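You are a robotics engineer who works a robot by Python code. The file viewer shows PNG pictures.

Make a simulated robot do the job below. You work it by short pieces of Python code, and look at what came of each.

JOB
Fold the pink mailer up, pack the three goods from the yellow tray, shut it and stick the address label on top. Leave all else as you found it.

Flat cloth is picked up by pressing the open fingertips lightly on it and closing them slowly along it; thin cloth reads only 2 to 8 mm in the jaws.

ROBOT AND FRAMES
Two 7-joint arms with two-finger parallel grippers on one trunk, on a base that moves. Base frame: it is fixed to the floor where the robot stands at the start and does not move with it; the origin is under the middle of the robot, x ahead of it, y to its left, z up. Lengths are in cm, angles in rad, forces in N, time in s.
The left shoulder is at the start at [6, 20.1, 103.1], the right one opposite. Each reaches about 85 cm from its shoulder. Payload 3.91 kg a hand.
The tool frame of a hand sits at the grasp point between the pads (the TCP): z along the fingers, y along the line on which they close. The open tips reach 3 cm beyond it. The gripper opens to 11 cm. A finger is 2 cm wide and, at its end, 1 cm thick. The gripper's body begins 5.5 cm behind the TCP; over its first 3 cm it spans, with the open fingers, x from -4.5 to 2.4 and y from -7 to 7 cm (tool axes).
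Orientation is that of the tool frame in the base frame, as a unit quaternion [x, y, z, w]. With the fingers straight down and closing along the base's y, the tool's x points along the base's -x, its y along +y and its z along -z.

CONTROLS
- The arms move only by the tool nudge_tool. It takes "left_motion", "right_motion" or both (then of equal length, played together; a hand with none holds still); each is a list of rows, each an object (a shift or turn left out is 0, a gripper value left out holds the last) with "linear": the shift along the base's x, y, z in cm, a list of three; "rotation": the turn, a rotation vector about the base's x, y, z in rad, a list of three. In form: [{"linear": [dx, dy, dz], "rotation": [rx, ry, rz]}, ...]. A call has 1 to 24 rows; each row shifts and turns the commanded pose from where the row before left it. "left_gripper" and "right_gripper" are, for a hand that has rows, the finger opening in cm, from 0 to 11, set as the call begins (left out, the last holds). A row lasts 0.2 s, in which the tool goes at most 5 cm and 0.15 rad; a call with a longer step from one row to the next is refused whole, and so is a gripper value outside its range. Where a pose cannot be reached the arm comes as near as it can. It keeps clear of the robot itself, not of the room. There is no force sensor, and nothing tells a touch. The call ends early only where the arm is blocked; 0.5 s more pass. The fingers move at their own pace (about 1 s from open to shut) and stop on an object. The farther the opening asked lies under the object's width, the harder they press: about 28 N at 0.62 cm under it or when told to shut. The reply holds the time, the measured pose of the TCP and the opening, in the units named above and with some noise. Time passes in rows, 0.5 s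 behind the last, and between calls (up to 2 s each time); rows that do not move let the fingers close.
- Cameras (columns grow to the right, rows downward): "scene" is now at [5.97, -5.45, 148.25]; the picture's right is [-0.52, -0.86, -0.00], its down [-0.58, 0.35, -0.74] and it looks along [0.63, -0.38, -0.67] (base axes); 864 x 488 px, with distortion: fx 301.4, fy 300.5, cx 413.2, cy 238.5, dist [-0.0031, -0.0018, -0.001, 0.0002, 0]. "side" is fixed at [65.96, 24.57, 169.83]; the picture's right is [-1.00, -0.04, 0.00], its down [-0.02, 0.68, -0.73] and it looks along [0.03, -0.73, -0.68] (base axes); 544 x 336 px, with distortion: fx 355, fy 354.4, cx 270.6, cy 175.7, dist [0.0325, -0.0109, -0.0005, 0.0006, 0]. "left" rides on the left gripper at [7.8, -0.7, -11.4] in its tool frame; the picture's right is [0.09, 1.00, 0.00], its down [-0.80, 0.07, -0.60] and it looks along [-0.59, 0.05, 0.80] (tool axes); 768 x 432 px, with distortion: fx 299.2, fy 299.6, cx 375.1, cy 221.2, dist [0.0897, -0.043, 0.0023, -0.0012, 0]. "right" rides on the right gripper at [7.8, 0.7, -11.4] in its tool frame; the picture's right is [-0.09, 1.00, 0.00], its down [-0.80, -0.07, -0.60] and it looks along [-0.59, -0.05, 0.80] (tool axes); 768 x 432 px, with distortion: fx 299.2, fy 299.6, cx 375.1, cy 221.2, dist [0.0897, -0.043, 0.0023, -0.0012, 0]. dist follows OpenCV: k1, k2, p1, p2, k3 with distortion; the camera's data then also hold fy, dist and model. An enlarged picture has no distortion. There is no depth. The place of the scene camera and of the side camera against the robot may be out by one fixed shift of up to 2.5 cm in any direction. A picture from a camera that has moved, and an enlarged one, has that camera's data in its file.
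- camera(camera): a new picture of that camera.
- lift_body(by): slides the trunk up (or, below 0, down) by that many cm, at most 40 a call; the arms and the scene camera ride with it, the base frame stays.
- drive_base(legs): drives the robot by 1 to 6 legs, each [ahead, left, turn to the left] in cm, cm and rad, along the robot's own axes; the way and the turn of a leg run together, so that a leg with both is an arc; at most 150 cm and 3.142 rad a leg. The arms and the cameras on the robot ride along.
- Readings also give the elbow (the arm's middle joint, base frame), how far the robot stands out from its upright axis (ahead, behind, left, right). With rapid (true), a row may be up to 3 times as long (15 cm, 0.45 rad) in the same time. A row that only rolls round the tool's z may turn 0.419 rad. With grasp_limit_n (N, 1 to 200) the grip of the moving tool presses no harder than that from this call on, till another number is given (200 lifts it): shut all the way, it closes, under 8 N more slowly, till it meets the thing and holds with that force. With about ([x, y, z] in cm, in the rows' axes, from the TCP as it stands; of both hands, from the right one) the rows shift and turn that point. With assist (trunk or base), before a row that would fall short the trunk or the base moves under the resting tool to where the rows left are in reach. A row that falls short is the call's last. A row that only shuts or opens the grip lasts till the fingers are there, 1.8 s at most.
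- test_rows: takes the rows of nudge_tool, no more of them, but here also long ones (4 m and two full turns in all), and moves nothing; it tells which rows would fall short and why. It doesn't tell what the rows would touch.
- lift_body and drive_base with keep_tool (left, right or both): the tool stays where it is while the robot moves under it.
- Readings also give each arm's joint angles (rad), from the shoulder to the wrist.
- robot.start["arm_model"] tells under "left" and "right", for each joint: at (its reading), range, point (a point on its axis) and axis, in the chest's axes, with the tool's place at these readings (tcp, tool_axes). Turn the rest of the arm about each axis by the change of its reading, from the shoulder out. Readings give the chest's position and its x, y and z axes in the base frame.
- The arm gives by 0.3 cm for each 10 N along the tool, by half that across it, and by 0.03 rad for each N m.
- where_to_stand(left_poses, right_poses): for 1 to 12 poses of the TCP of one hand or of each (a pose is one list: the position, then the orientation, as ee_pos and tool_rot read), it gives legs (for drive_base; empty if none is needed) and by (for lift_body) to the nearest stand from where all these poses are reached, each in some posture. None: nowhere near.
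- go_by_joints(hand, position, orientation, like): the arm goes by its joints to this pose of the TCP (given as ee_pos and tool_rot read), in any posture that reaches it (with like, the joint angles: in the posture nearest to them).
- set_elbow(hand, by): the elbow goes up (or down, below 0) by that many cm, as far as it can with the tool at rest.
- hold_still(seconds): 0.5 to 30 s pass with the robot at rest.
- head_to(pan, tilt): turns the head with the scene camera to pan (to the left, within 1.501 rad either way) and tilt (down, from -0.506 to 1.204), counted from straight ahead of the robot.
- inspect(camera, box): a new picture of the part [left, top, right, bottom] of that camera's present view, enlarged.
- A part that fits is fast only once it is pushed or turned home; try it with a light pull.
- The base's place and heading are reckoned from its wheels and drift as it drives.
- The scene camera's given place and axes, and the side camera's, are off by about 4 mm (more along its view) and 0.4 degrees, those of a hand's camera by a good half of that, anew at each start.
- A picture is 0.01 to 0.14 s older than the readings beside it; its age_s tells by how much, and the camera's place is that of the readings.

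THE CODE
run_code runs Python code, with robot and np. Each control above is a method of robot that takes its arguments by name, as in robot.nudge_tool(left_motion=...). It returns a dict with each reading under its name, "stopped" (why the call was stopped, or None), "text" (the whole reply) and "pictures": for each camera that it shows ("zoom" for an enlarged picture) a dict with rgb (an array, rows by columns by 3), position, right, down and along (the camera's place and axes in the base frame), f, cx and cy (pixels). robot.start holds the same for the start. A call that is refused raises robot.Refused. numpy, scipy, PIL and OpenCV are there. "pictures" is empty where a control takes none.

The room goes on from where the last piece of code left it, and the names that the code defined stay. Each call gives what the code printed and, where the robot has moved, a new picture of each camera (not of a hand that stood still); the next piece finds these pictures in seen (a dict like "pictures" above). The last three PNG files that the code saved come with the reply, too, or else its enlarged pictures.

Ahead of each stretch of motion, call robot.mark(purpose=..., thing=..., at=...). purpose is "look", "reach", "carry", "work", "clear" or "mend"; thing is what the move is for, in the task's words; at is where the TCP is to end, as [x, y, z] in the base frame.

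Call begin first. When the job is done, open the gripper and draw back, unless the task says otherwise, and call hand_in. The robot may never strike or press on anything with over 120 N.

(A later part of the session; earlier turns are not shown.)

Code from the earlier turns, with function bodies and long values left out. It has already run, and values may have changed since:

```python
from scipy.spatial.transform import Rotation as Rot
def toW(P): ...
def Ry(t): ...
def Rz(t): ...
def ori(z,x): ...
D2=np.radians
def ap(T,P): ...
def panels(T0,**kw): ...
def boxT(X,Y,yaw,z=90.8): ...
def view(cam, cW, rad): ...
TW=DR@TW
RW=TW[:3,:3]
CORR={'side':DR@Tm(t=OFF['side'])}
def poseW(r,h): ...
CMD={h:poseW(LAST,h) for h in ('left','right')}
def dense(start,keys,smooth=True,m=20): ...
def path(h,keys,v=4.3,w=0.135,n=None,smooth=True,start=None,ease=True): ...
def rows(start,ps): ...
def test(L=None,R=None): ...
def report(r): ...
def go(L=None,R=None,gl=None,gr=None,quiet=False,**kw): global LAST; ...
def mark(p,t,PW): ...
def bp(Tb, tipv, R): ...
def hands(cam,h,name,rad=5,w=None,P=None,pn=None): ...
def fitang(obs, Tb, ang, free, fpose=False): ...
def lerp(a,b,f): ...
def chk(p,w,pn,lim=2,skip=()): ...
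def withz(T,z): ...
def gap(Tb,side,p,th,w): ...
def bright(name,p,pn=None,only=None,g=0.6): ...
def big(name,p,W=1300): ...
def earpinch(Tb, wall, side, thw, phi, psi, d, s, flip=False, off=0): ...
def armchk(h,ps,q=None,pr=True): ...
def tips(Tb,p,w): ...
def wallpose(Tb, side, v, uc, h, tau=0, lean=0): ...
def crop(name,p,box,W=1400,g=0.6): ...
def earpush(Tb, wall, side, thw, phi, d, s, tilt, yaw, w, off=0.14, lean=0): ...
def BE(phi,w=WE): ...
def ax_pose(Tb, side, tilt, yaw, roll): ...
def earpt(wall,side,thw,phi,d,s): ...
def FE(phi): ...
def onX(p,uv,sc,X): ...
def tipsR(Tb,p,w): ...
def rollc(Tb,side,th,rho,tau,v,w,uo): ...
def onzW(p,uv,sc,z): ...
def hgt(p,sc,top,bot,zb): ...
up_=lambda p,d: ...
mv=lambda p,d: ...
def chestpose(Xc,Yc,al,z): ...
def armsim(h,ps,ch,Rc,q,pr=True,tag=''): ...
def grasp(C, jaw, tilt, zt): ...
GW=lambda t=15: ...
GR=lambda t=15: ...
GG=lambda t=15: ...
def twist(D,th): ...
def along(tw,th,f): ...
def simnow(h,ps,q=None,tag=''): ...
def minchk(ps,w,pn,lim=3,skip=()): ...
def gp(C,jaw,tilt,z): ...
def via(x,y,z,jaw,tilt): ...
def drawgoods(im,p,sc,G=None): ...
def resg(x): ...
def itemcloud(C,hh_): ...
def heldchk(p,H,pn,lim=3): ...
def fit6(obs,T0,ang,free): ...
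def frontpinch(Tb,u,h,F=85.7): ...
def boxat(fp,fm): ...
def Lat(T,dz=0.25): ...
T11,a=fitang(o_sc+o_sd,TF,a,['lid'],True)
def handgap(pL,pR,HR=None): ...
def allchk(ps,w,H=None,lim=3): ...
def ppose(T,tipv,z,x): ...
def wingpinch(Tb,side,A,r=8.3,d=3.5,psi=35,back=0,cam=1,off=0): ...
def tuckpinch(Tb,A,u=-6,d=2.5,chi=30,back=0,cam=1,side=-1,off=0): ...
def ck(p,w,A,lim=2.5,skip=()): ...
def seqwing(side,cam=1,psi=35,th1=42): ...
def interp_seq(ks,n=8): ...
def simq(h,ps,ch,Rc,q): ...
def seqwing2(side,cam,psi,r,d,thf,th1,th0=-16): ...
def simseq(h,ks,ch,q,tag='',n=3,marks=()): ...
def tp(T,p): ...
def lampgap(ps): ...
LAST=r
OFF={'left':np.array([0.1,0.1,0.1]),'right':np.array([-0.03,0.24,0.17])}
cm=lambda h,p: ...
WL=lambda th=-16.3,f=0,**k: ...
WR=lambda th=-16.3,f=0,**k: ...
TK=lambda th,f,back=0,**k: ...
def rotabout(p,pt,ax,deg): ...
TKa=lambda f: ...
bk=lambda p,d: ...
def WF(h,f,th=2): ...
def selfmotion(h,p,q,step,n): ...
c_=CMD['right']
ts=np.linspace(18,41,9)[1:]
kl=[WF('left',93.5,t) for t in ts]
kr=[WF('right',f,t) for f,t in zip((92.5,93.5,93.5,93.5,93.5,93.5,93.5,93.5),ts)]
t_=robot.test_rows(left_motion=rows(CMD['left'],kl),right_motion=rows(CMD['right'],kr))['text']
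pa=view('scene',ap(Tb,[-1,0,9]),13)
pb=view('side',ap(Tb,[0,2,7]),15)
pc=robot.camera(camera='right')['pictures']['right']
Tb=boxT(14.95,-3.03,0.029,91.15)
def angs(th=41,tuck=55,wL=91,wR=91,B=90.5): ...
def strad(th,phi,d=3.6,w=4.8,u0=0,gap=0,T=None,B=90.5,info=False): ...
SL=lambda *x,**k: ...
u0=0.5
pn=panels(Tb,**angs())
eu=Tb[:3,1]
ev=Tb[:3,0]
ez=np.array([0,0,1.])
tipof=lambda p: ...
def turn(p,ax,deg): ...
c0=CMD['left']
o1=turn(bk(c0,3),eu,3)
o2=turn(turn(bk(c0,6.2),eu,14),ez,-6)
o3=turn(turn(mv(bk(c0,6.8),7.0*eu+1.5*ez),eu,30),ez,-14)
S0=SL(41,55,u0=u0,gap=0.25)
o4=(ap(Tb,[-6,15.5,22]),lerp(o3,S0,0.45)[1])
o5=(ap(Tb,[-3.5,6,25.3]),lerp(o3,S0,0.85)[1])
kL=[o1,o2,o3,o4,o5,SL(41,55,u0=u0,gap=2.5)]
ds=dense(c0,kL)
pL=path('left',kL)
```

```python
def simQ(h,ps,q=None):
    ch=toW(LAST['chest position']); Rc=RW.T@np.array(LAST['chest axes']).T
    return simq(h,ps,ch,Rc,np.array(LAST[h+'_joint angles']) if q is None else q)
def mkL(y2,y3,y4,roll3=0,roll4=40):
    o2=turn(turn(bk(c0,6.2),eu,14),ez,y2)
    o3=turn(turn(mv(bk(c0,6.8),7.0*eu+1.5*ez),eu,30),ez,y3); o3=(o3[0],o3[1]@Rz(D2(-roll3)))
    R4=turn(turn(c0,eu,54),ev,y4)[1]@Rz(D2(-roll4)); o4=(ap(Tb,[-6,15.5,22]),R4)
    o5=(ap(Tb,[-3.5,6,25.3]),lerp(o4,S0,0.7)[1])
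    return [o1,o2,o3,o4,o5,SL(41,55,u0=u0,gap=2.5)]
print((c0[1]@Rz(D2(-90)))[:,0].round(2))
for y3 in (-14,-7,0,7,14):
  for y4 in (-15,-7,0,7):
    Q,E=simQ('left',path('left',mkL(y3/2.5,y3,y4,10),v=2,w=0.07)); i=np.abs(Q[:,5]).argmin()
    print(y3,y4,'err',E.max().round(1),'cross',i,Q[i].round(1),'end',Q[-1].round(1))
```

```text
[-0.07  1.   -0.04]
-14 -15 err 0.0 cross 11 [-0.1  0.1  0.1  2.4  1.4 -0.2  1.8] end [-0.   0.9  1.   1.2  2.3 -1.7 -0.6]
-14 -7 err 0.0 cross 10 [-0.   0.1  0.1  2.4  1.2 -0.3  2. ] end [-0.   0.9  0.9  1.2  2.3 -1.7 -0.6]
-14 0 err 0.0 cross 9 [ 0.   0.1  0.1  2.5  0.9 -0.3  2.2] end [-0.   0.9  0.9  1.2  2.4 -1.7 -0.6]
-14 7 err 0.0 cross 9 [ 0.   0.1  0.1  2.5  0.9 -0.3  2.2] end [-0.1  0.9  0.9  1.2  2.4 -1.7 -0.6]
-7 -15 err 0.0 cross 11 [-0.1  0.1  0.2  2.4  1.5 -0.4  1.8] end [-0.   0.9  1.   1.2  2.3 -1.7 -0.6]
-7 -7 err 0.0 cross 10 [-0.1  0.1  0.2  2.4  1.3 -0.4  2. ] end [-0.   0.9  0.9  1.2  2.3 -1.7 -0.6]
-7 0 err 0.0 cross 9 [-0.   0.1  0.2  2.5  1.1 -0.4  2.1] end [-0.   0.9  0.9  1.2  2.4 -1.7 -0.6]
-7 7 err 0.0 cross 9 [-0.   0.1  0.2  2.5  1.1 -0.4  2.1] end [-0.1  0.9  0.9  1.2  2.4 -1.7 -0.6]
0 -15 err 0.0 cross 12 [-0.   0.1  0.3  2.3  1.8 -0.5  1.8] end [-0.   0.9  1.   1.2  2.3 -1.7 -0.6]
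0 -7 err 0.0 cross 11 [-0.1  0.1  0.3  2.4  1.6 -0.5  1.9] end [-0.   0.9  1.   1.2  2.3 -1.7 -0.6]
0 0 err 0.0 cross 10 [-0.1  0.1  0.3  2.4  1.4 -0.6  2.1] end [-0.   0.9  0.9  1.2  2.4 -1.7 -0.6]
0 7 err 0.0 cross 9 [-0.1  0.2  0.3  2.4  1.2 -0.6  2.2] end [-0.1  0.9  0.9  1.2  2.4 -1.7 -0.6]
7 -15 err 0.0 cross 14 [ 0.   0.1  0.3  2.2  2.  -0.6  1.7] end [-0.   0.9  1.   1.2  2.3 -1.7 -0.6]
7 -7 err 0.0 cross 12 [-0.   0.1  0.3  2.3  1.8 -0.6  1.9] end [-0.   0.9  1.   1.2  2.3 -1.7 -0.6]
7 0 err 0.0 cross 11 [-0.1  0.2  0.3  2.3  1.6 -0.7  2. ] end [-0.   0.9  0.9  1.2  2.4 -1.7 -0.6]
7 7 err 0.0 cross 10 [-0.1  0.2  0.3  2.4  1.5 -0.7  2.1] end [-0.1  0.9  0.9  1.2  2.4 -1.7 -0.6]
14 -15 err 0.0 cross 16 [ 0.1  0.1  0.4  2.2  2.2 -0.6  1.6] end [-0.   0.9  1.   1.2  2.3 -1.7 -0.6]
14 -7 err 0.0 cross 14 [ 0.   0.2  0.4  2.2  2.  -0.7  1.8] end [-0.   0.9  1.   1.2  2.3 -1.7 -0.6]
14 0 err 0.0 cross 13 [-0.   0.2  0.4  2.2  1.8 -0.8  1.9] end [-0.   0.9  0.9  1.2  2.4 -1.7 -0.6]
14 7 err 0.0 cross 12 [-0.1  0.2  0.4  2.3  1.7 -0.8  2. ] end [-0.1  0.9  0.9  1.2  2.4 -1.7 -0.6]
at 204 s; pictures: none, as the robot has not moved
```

```python
for y3 in (-40,-32,-24,-16):
  for y4 in (-30,-20,-10):
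    kk=mkL(y3/3,y3,y4,-8,-40); Q,E=simQ('left',path('left',kk,v=2,w=0.07)); i=np.abs(Q[:,5]).argmin()
    print(y3,y4,'err',E.max().round(1),'q7max',Q[:,6].max().round(2),'cross',i,Q[i].round(1),'end',Q[-1].round(1))
```

```text
-40 -30 err 0.0 q7max 2.89 cross 13 [ 1.2  0.3  1.2  2.4 -0.6 -0.   2.8] end [-0.1  0.8  0.7  1.2 -0.6  1.6  2.5]
-40 -20 err 0.0 q7max 2.94 cross 13 [ 1.2  0.3  1.2  2.4 -0.6 -0.   2.8] end [-0.2  0.8  0.5  1.2 -0.5  1.6  2.4]
-40 -10 err 0.2 q7max 3.0 cross 13 [ 1.3  0.3  1.2  2.4 -0.6  0.   2.8] end [-0.5  0.7  0.1  1.2 -0.3  1.5  2.2]
-32 -30 err 0.0 q7max 2.87 cross 13 [ 1.2  0.2  1.1  2.4 -0.5  0.   2.7] end [-0.1  0.8  0.7  1.2 -0.6  1.6  2.5]
-32 -20 err 0.0 q7max 2.91 cross 13 [ 1.1  0.2  1.1  2.4 -0.5  0.   2.7] end [-0.2  0.8  0.5  1.2 -0.5  1.6  2.4]
-32 -10 err 0.2 q7max 3.0 cross 13 [ 1.1  0.2  1.1  2.4 -0.4  0.   2.7] end [-0.5  0.7  0.1  1.2 -0.2  1.5  2.2]
-24 -30 err 0.0 q7max 2.87 cross 12 [ 0.5  0.1  0.5  2.4 -0.1 -0.   2.6] end [-0.1  0.8  0.7  1.2 -0.6  1.6  2.4]
-24 -20 err 0.0 q7max 2.87 cross 12 [-0.1  0.1 -0.1  2.4 -0.   0.   2.6] end [-0.5  0.7 -0.   1.2 -0.2  1.5  2.2]
-24 -10 err 0.0 q7max 2.87 cross 12 [-0.3  0.1 -0.3  2.4  0.3 -0.   2.2] end [-0.9  0.8 -0.7  1.2  0.2  1.5  1.9]
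-16 -30 err 0.0 q7max 2.87 cross 11 [-0.2  0.1 -0.2  2.4  1.4 -0.1  1.2] end [-0.   0.9  1.   1.2  2.3 -1.7 -0.6]
-16 -20 err 0.0 q7max 2.87 cross 11 [-0.2  0.1 -0.1  2.4  1.5 -0.1  1.2] end [-0.   0.9  0.9  1.2  2.4 -1.7 -0.6]
-16 -10 err 0.0 q7max 2.87 cross 11 [-0.2  0.1 -0.1  2.4  1.4 -0.2  1.2] end [-0.1  0.9  0.8  1.2  2.5 -1.7 -0.7]
at 204 s; pictures: none, as the robot has not moved
```

```python
def branch(h,ps,roll):
    ps=list(ps); last=ps[-1]; n=24-len(ps); n=min(n,4)
    ex=[(last[0],last[1]@Rz(roll*(k+1)/n)) for k in range(n)]
    print(len(ps),robot.test_rows(**{h+'_motion':rows(CMD[h],ps+ex)})['text'])
kL=mkL(-9,-28,-20,-8,-40); ds=dense(c0,kL); print(allchk(ds[15:],4.8,lim=2.5)); print(min(handgap(p_,CMD['right']) for p_ in ds))
pL=path('left',kL,v=4,w=0.13); Q,E=simQ('left',interp_seq([c0]+pL,2)); print(Q[1::2].round(1))
branch('left',pL,4.0)
```

```text
({'body-tuck': (1.5, 0), 'fing-wL': (2.0, 0), 'fing-tuck': (1.9, 61), 'fing-lid': (2.0, 105)}, 106)
6.945590702665631
[[-0.3  0.8  0.2  2.5  0.5 -1.5  2.8]
 [-0.2  0.7  0.3  2.5  0.5 -1.4  2.7]
 [-0.1  0.5  0.3  2.6  0.5 -1.1  2.6]
 [-0.1  0.4  0.3  2.6  0.5 -0.9  2.5]
 [ 0.1  0.2  0.2  2.5  0.3 -0.6  2.5]
 [ 0.3  0.1  0.3  2.5 -0.  -0.3  2.6]
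 [ 0.7  0.1  0.7  2.4 -0.4 -0.1  2.8]
 [ 0.7  0.1  0.8  2.3 -0.3  0.2  2.7]
 [ 0.5  0.1  0.7  2.1 -0.3  0.5  2.9]
 [ 0.3  0.2  0.5  2.  -0.3  0.7  2.9]
 [ 0.2  0.2  0.4  1.9 -0.3  0.8  2.8]
 [ 0.1  0.3  0.4  1.8 -0.3  0.9  2.7]
 [ 0.   0.3  0.4  1.7 -0.3  1.   2.7]
 [-0.   0.4  0.4  1.6 -0.3  1.2  2.6]
 [-0.1  0.5  0.5  1.5 -0.4  1.3  2.6]
 [-0.1  0.6  0.5  1.5 -0.4  1.4  2.5]
 [-0.2  0.6  0.5  1.4 -0.4  1.5  2.5]
 [-0.2  0.7  0.5  1.3 -0.5  1.5  2.4]
 [-0.2  0.8  0.5  1.2 -0.5  1.6  2.4]]
19 every row is in reach
at 204 s; pictures: scene, side
```

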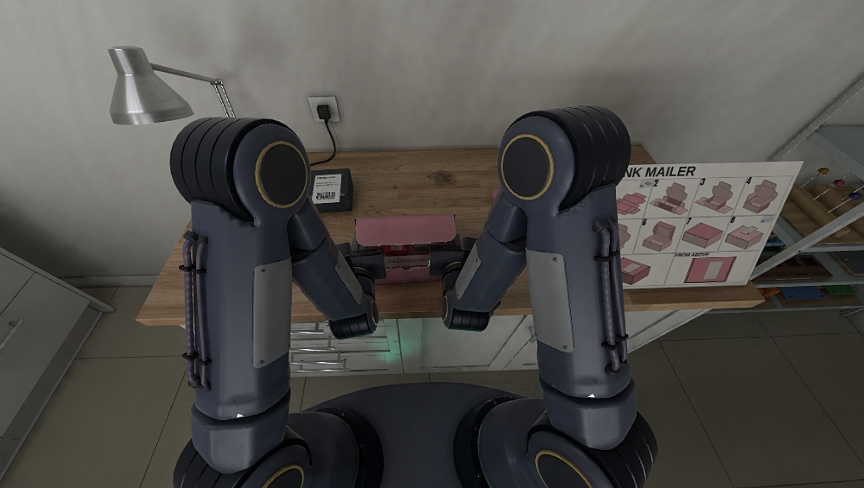

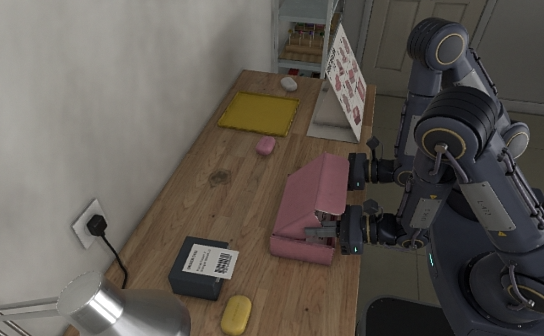

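```python
mark('reach','front corner of the mailer lid (lid and tuck flap)',kL[-1][0])
go(L=[c0]*3+pL,gl=4.8)
pa=view('scene',ap(Tb,[-1,0,12]),14); bright('a',pa,pn,g=0.7)
hands('side','left','b',rad=9,pn=pn)
```

```text
left W [ 12.24  -2.45 114.72] meas-cmd [-0.17  0.25  0.18] [ 0.006  0.001 -0.009] grip 4.77 q [-0.195, 0.801, 0.579, 1.244, -0.553, 1.597, 2.396]
right W [ 12.16 -13.42 103.37] meas-cmd [0.12 0.45 0.26] [0.002 0.002 0.006] grip 0.2 q [-0.553, 0.887, -0.185, 2.389, 0.503, -1.389, 3.016]
['time_s: 211.4', "left joints allow a turn about the tool's z of: [5.585, -0.698]"] stopped: None
at 211 s; pictures: scene, left, side, a.png, b.png
```

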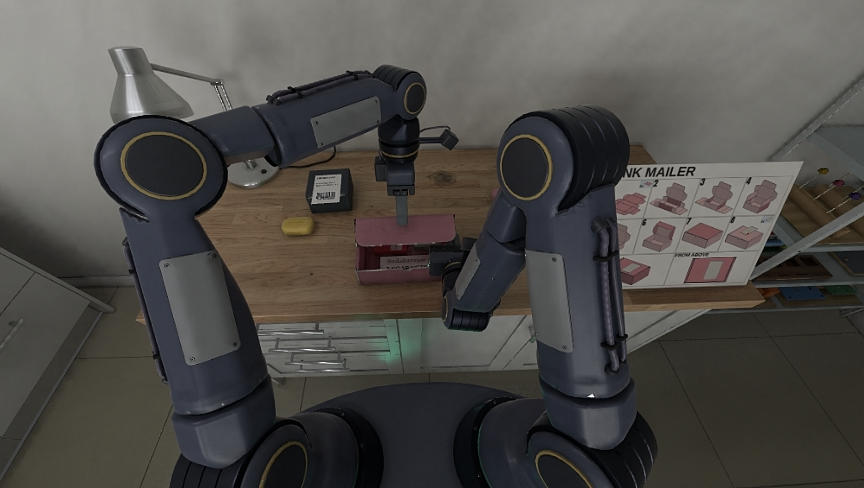

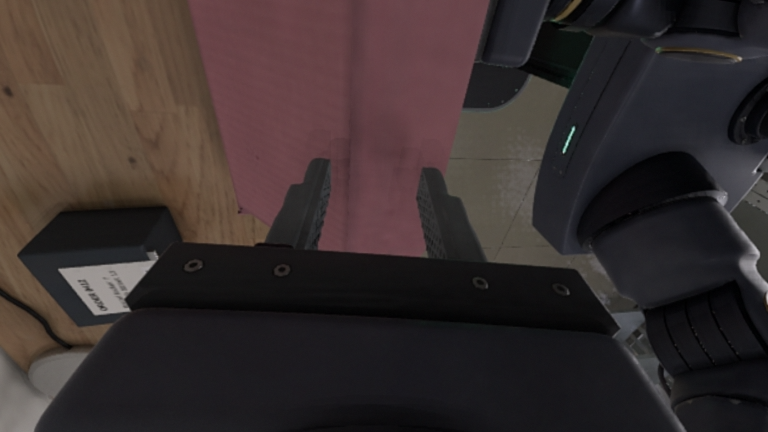

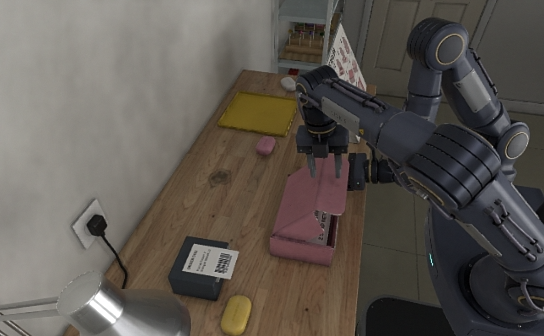

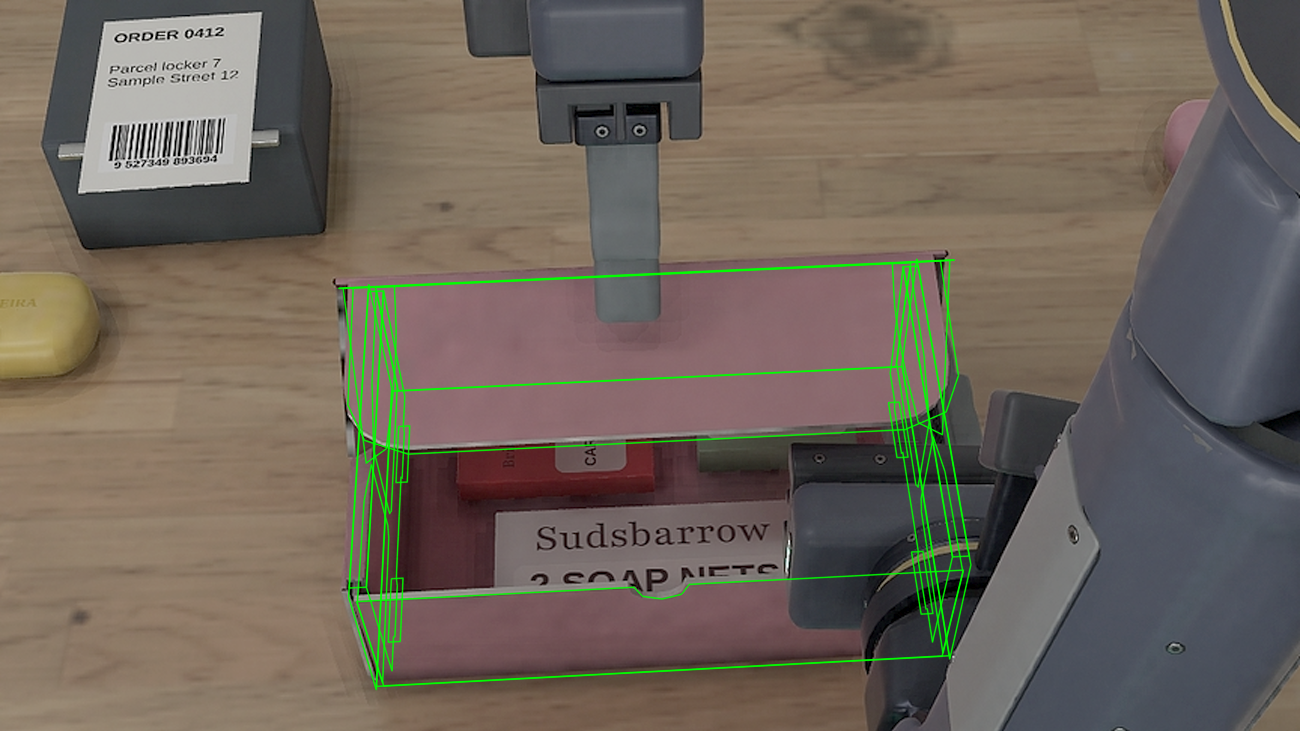

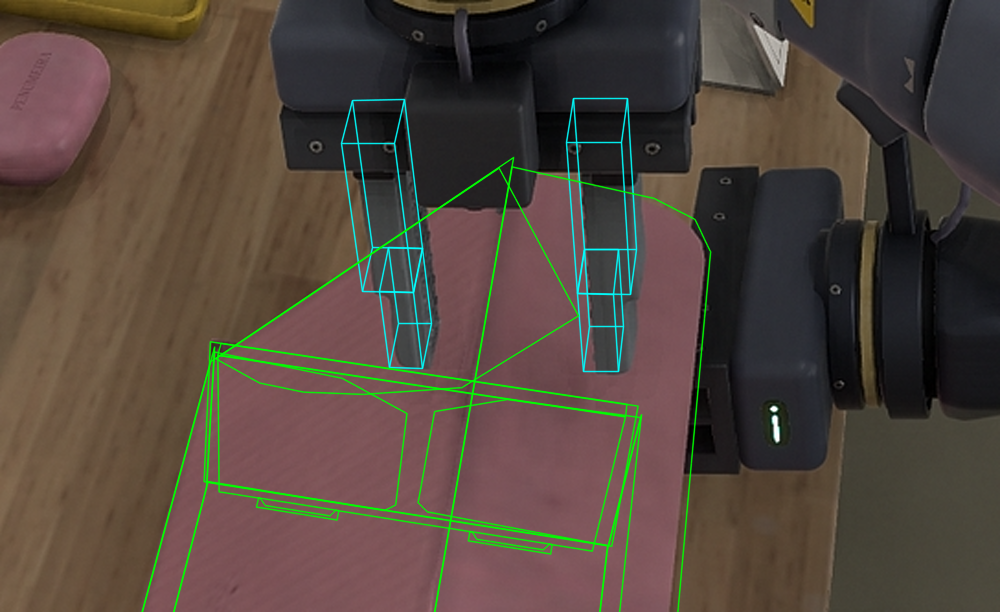

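```python
Tb=boxT(15.05,-2.8,0.03,91.2); eu=Tb[:3,1]; ev=Tb[:3,0]
OFF['left']=np.array([-0.12,0.2,0.15])
def backstop(T,gap=0,ut=3.7,ht=2.0,lam=35,lean=4,w=9,vw=7.9):
    z=np.array([0,np.sin(D2(lam)),-np.cos(D2(lam))]); x=np.array([0,np.cos(D2(lam)),np.sin(D2(lam))])
    R=Ry(D2(-lean))@ori(z,x); s=(7.2-ht)/np.cos(D2(lam))
    y=R[:,1]*np.sign(R[0,1]); tipv=np.array([0,ut,ht]); cpt=tipv-s*R[:,2]-(w/2+1.6)*y
    tipv[0]+=vw+gap-cpt[0]
    return bp(T,tipv,R)
BS=lambda gap=0,**k: cm('right',backstop(Tb,gap,**k))
print(BS()[0].round(2),BS()[1].round(2))
r0=CMD['right']
def mkR(y2,y3,y4,roll3=8):
    o1=turn(bk(r0,3),eu,3); o2=turn(turn(bk(r0,6.2),eu,14),ez,y2)
    o3=turn(turn(mv(bk(r0,6.8),-7.0*eu+1.5*ez),eu,30),ez,y3); o3=(o3[0],o3[1]@Rz(D2(-roll3)))
    R4=turn(turn(r0,eu,52),ev,y4)[1]@Rz(D2(-42)); o4=(ap(Tb,[2,-21,16]),R4)
    o5=(ap(Tb,[15,-15,13]),lerp(o4,BS(),0.8)[1])
    return [o1,o2,o3,o4,o5,mv(BS(2.0),-3*eu+2*ez),BS(1.3)]
kR=mkR(9,28,30); S1=SL(41,55,u0=0.3,gap=0.1)
pn=panels(Tb,**angs())
ds=dense(r0,kR); print(allchk(ds[15:],4.0,lim=2.5),allchk(ds[60:],9.0,lim=2.5)); print(min(handgap(S1,p_) for p_ in ds))
pR=path('right',kR,v=4.2,w=0.13); Q,E=simQ('right',interp_seq([r0]+pR,2)); print(Q[1::2].round(1),E.max()); simnow('right',pR)
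branch('right',pR[:22],-3.5)
```

```text
[29.19 -0.64 95.48] [[-0.06  1.    0.04]
 [ 0.82  0.03  0.58]
 [ 0.57  0.07 -0.82]]
({'body-tuck': (1.7, 0), 'fing-wR': (1.6, 0), 'fing-tuck': (2.2, 29), 'body-B': (1.9, 124), 'body-lid': (1.9, 124)}, 126) ({'fing-B': (1.6, 79), 'fing-lid': (1.6, 79), 'body-B': (1.9, 79), 'body-lid': (1.9, 79)}, 81)
5.37840574106659
[[-0.3  0.8  0.2  2.5  0.5 -1.5  2.8]
 [-0.2  0.7  0.3  2.6  0.5 -1.4  2.7]
 [-0.1  0.5  0.3  2.6  0.5 -1.1  2.6]
 [-0.   0.4  0.3  2.6  0.4 -0.8  2.5]
 [ 0.1  0.2  0.2  2.5  0.3 -0.5  2.5]
 [ 0.2  0.1  0.3  2.5 -0.  -0.3  2.5]
 [ 0.8  0.1  0.8  2.4 -0.4 -0.   2.8]
 [ 0.9  0.3  0.9  2.2 -0.3  0.2  2.7]
 [ 0.8  0.4  0.8  2.  -0.3  0.4  2.7]
 [ 0.7  0.5  0.8  1.8 -0.4  0.6  2.6]
 [ 0.7  0.6  0.8  1.7 -0.4  0.7  2.5]
 [ 0.7  0.7  0.8  1.5 -0.4  0.8  2.4]
 [ 0.6  0.8  0.8  1.4 -0.5  0.9  2.3]
 [ 0.5  0.9  0.8  1.2 -0.5  1.   2.2]
 [ 0.5  1.   0.9  1.1 -0.5  1.1  2. ]
 [ 0.4  1.1  0.9  1.  -0.5  1.1  1.9]
 [ 0.4  1.2  0.8  1.  -0.6  1.1  1.9]
 [ 0.3  1.2  0.8  0.9 -0.6  1.1  1.9]
 [ 0.2  1.3  0.8  0.9 -0.6  1.1  1.9]
 [ 0.1  1.4  0.8  0.8 -0.6  1.   1.9]
 [ 0.1  1.4  0.8  0.9 -0.6  1.   1.9]] 1.395281769531527e-05
 right err 0.00 marg 0.08 card 8.3 q4min 0.84 |q6|min 0.05 q [ 0.14  1.38  0.83  0.86 -0.66  1.02  1.93] elb [  5. -30. 119.] wr [ 30. -12. 112.]
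21 every row is in reach
at 211 s; pictures: scene, side
```

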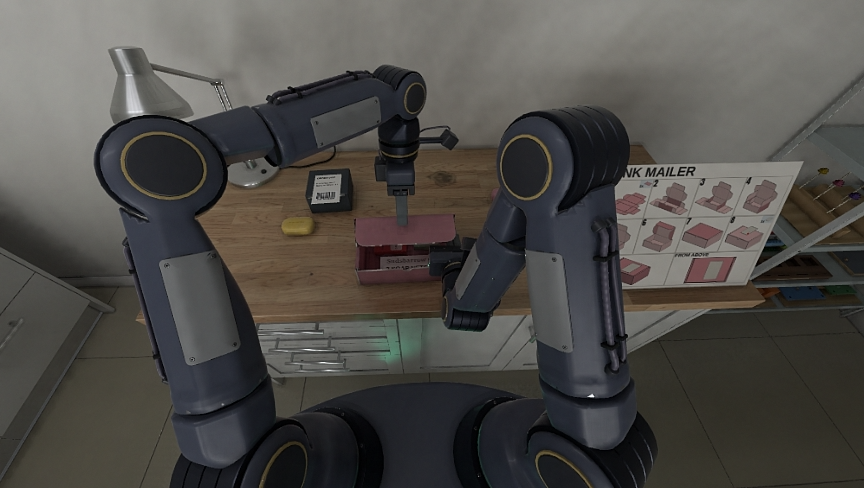

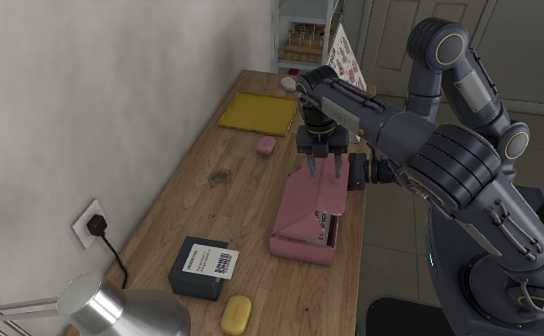

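```python
u0=0.3
mark('reach','front corner of the mailer lid (lid and tuck flap)',S1[0])
go(L=path('left',[S1],v=1.4,ease=False),quiet=True); report(LAST)
mark('reach','back wall of the mailer, to brace it',BS(1.3)[0])
go(R=[r0]*3+pR[:7],gr=4.0)
pa=view('scene',ap(Tb,[-1,0,10]),14); bright('a',pa,pn,g=0.7)
hands('side','left','b',rad=11,pn=pn)
```

```text
left W [ 12.37  -2.6  112.32] meas-cmd [0.06 0.19 0.15] [ 0.005 -0.001 -0.007] grip 4.77 q [-0.183, 0.819, 0.564, 1.288, -0.562, 1.534, 2.403]
right W [ 12.16 -13.42 103.37] meas-cmd [0.12 0.45 0.26] [0.002 0.002 0.006] grip 0.2 q [-0.553, 0.887, -0.185, 2.389, 0.503, -1.389, 3.018]
['time_s: 212.3', "left joints allow a turn about the tool's z of: [5.76, -0.698]"] stopped: None
left W [ 12.46  -2.76 112.19] meas-cmd [0.15 0.02 0.02] [ 0.005 -0.001 -0.007] grip 4.78 q [-0.183, 0.817, 0.564, 1.288, -0.562, 1.534, 2.403]
right W [  6.81 -21.78 107.67] meas-cmd [0.13 0.12 0.05] [ 0.001 -0.001 -0.001] grip 4.02 q [0.485, 0.099, 0.449, 2.41, -0.623, -0.072, 3.032]
['time_s: 215.8', "right joints allow a turn about the tool's z of: [2.094, -6.283]"] stopped: None
at 216 s; pictures: scene, right, left, side, a.png, b.png
```

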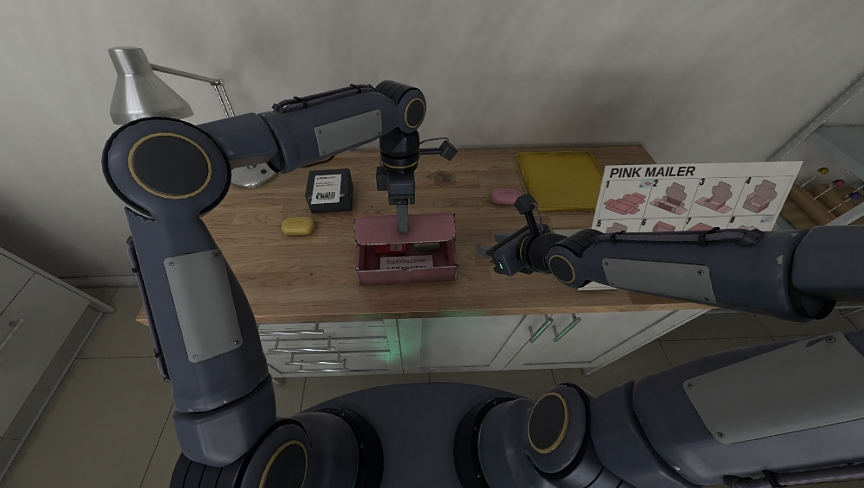

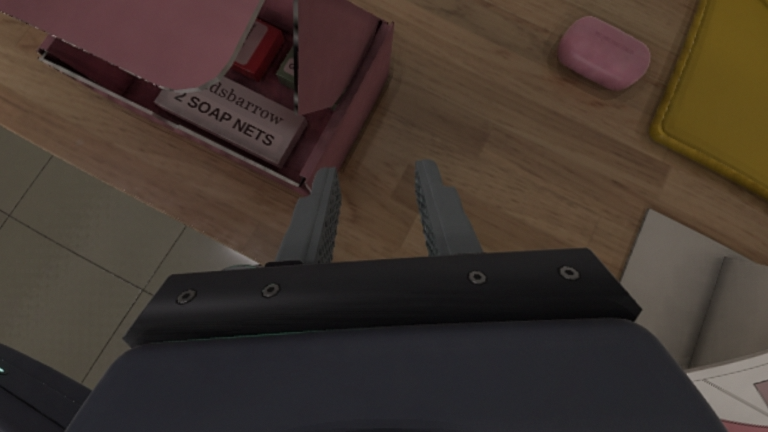

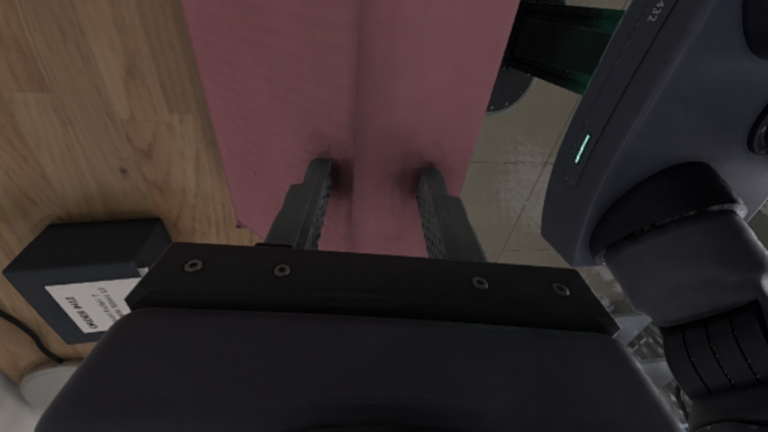

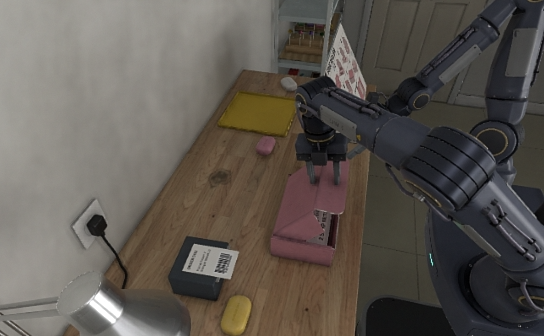

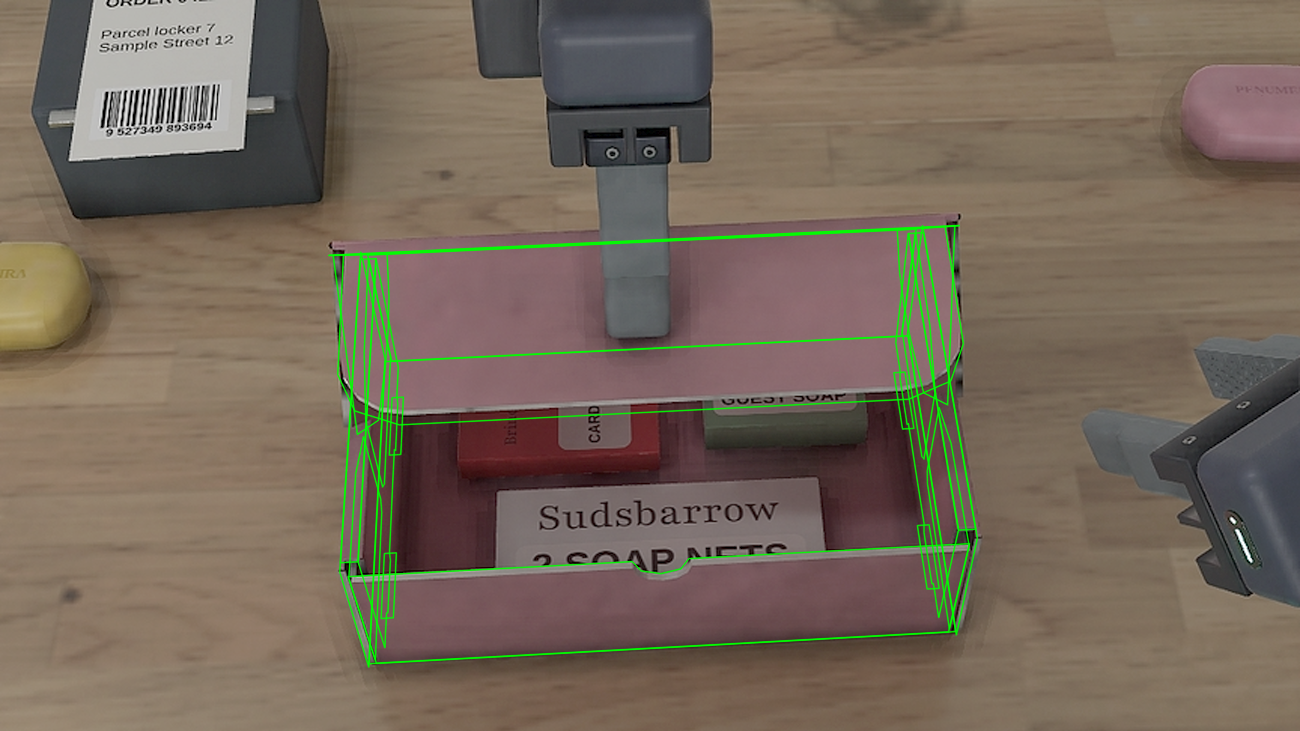

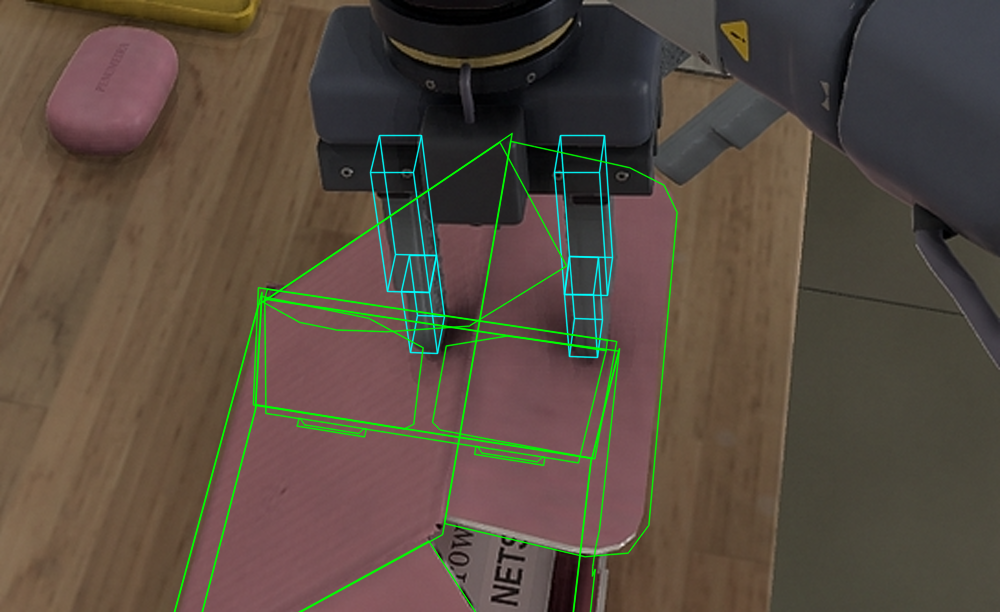

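```python
OFF['left']=np.array([0.08,0.1,0.08])
rest=pR[7:]
kl=[SL(t,55,u0=u0,gap=0.05) for t in (44,47,50)]
pL=path('left',kl,n=len(rest),ease=False)
Q,E=simQ('right',interp_seq([CMD['right']]+rest,2)); print(Q[1::4].round(1),E.max()); simnow('right',rest)
print(min(handgap(a_,b_) for a_,b_ in zip(pL,rest)))
t_=robot.test_rows(left_motion=rows(CMD['left'],pL),right_motion=rows(CMD['right'],rest))['text']; print(t_)
if 'every row is in reach' in t_:
    go(pL,rest,gr=9.0)
    pn=panels(Tb,**angs(th=50))
    pa=view('scene',ap(Tb,[-1,0,8]),14); bright('a',pa,pn,g=0.7)
    pb=view('side',ap(Tb,[2,2,7]),14); bright('b',pb,pn,g=0.7,only=['oL','sL','lid','tuck','wL','B'])
    pc=robot.camera(camera='right')['pictures']['right']; bright('c',pc,pn,g=0.6,only=['B','lid'])
```

```text
[[ 0.9  0.3  0.9  2.2 -0.4  0.2  2.7]
 [ 0.7  0.5  0.8  1.8 -0.3  0.5  2.6]
 [ 0.6  0.7  0.8  1.5 -0.4  0.8  2.4]
 [ 0.5  0.9  0.8  1.2 -0.5  1.   2.2]
 [ 0.4  1.1  0.9  1.  -0.5  1.1  1.9]
 [ 0.3  1.2  0.8  0.9 -0.6  1.1  1.9]
 [ 0.1  1.4  0.8  0.8 -0.6  1.   1.9]] 5.028308112620139e-06
 right err 0.00 marg 0.15 card 8.2 q4min 0.85 |q6|min 0.19 q [ 0.14  1.38  0.83  0.86 -0.66  1.01  1.94] elb [  5. -30. 119.] wr [ 30. -12. 112.]
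8.56660712089242
every row is in reach
left W [ 10.15  -2.69 110.44] meas-cmd [0.05 0.06 0.05] [ 0.002  0.004 -0.003] grip 4.79 q [-0.169, 0.712, 0.574, 1.538, -0.648, 1.312, 2.52]
right W [30.69 -0.27 95.57] meas-cmd [0.2  0.33 0.09] [-0.     0.003  0.001] grip 8.96 q [0.122, 1.375, 0.799, 0.855, -0.63, 1.009, 1.929]
['time_s: 219.4', "left joints allow a turn about the tool's z of: [5.76, -1.745]", "right joints allow a turn about the tool's z of: [1.222, -5.061]"] stopped: None
at 219 s; pictures: scene, right, left, side, a.png, b.png, c.png
```

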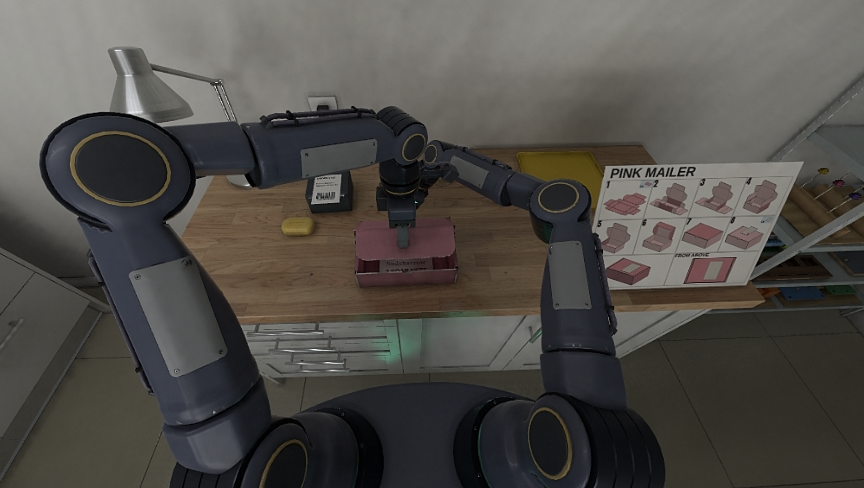

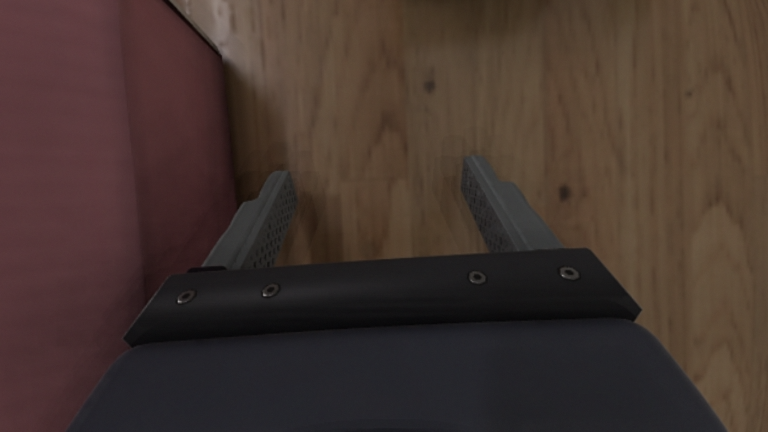

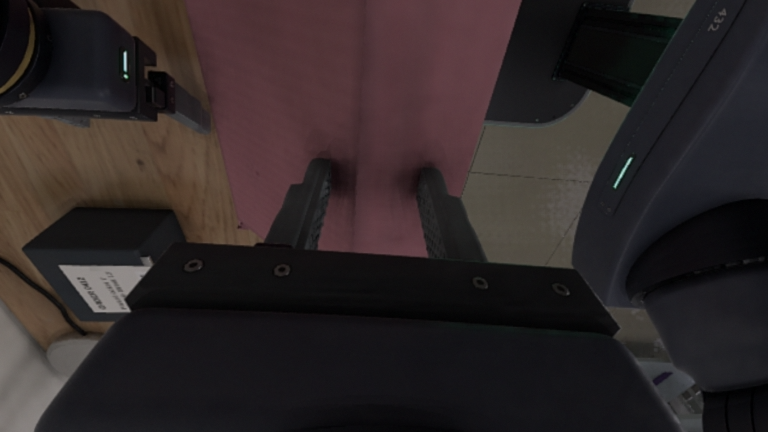

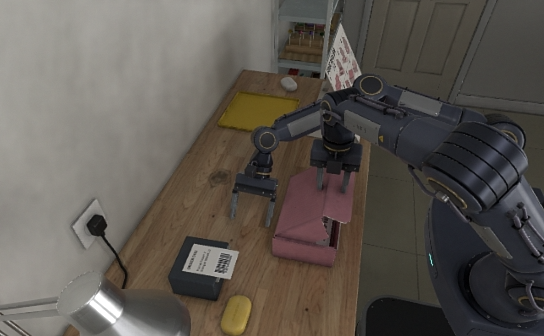

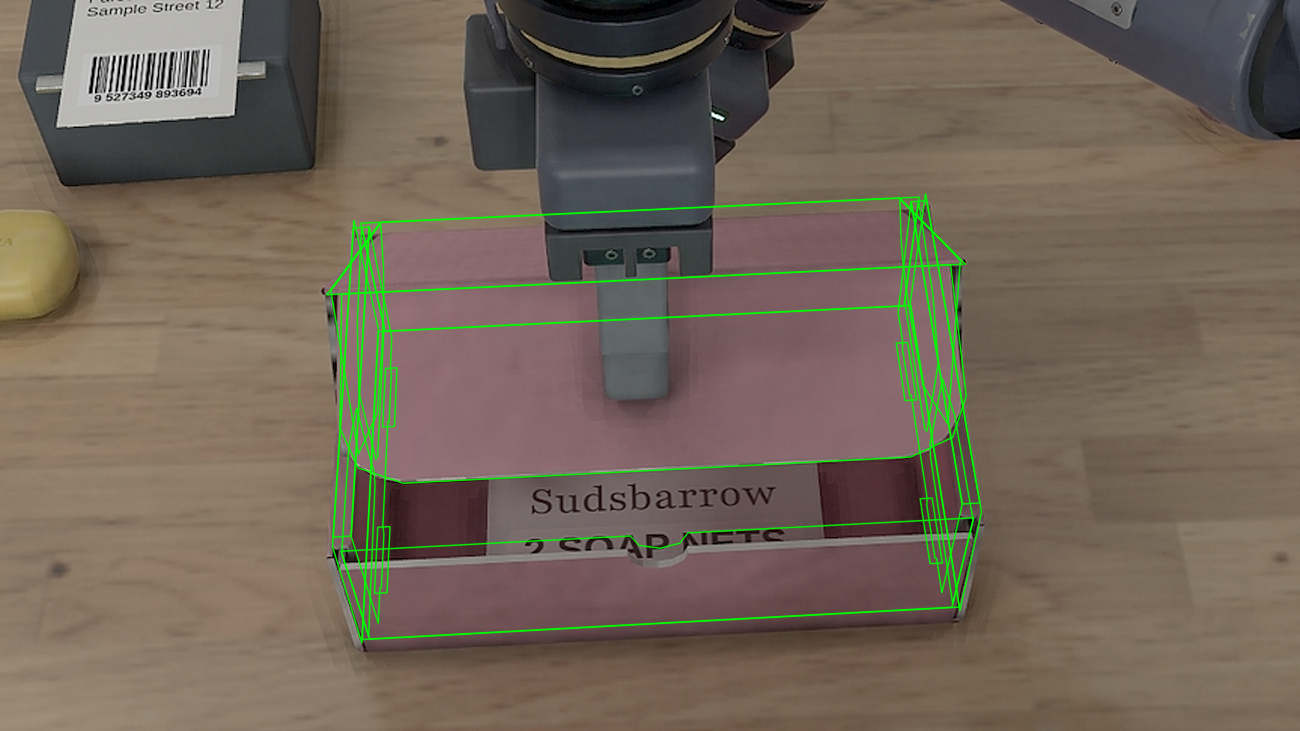

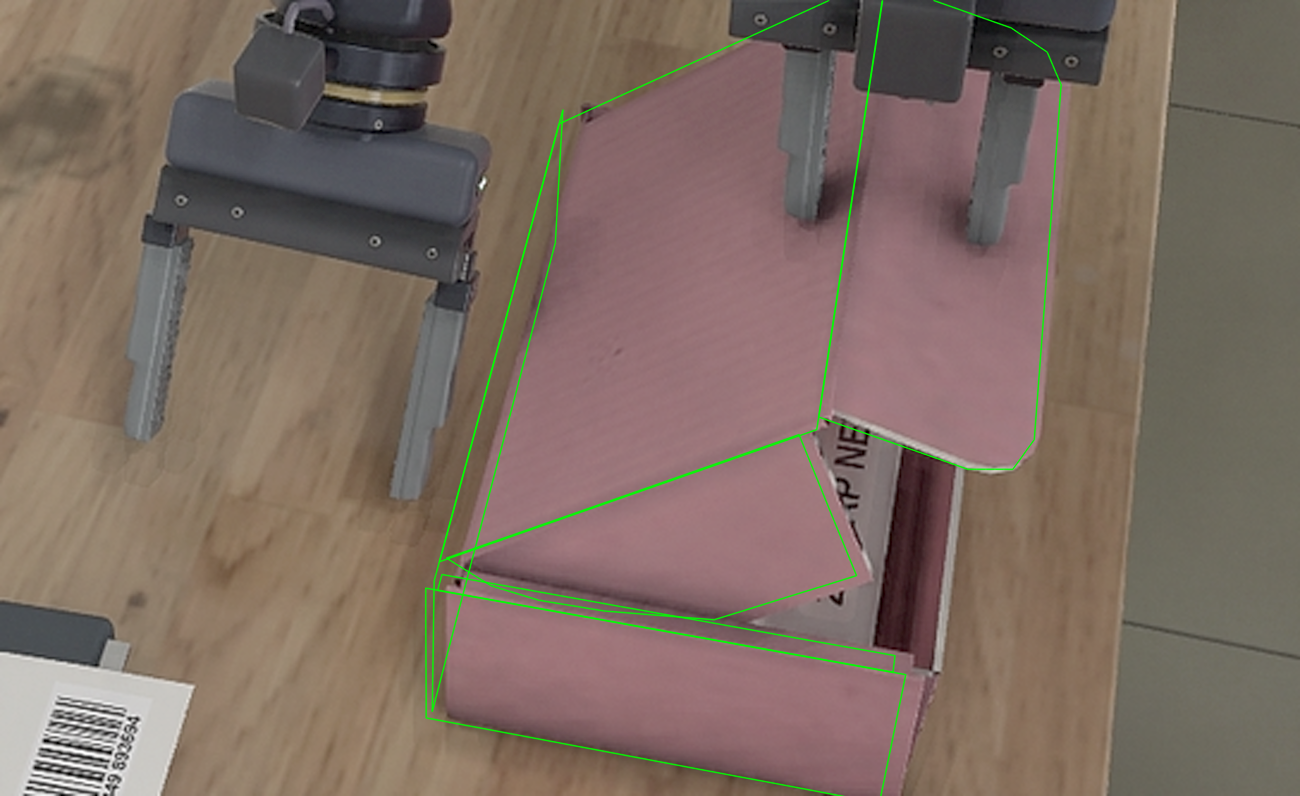

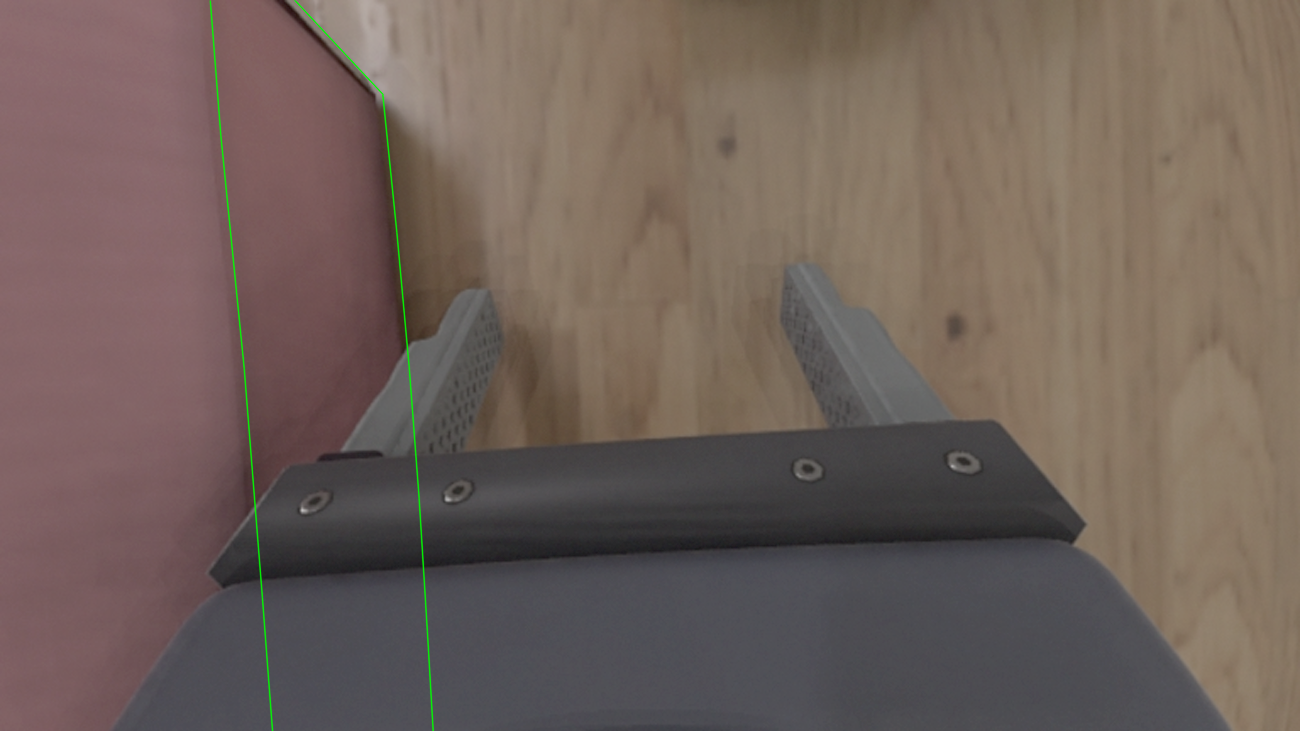

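```python
sa=1300/pa['rgb'].shape[1]; sb=1300/pb['rgb'].shape[1]
oa=[(pa,sa,(339,564),'F',(-14.9,11.55)),(pa,sa,(974,532),'F',(-14.9,-11.55)),(pa,sa,(324,292),'lid',(30.05,10.75)),(pa,sa,(963,262),'lid',(30.05,-10.75)),(pa,sa,(400,483),'tuck',(36.8,8.2)),(pa,sa,(912,457),'tuck',(36.8,-8.2))]
ob=[(pb,sb,(447,589),'oL',(7.8,19.2)),(pb,sb,(924,674),'oL',(-7.8,19.2)),(pb,sb,(913,655),'sL',(-7.4,19.85)),(pb,sb,(830,420),'lid',(30.05,10.75)),(pb,sb,(872,581),'wL',(27.15,17.1)),(pb,sb,(933,671),'F',(-14.9,11.55)),(pb,sb,(586,107),'B',(15.05,-11.55)),(pb,sb,(459,582),'B',(15.05,11.55))]
A_=angs(th=48)
for o in (oa,ob,oa+ob): T14,A14=fitang(o,withz(Tb,91.1),A_,['lid','tuck'] if o is oa else ['lid','B','F'] if o is ob else ['lid','B','F','tuck'],True)
pn=panels(T14,**A14); print('hinge',ap(pn['B'][0],[15.05,0,-0.28]).round(2))
hands('side','right','a',rad=9,P=poseW(LAST,'right'),pn=pn); hands('side','left','b',rad=9,P=poseW(LAST,'left'),pn=pn)
Pm,Rm=poseW(LAST,'right'); sc=1300/768
for uv in ((378,100),(402,345)): print('wall foot',onzW(pc,uv,sc,91.0).round(2))
for uv in ((203,0),(236,400)): print('wall top',onzW(pc,uv,sc,98.5).round(2))
print('finger face',(Pm-3.0*Rm[:,2]-6.1*Rm[:,1]*np.sign(Rm[0,1])).round(2))
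```

```text
{'lid': 47.5, 'tuck': 57.4} (array([14.52, -2.79, 91.1 ]), 0.0288) res [0.02 0.02 0.03 0.09 0.02 0.07]
{'lid': 48.4, 'B': 90.6, 'F': 86.9} (array([14.33, -3.01, 91.1 ]), 0.0206) res [0.11 0.07 0.08 0.18 0.3  0.03 0.12 0.18]
{'lid': 46.6, 'B': 91.1, 'F': 88.0, 'tuck': 55.5} (array([14.38, -2.87, 91.1 ]), 0.0253) res [0.08 0.11 0.08 0.23 0.02 0.05 0.1  0.15 0.15 0.09 0.4  0.18 0.25 0.14]
hinge [22.17 -2.68 98.5 ]
wall foot [22.1   8.87 91.  ]
wall foot [22.35  0.48 91.  ]
wall top [22.17  7.07 98.5 ]
wall top [22.3 -0.9 98.5]
finger face [24.5  -2.18 97.62]
at 219 s; pictures: a.png, b.png
```

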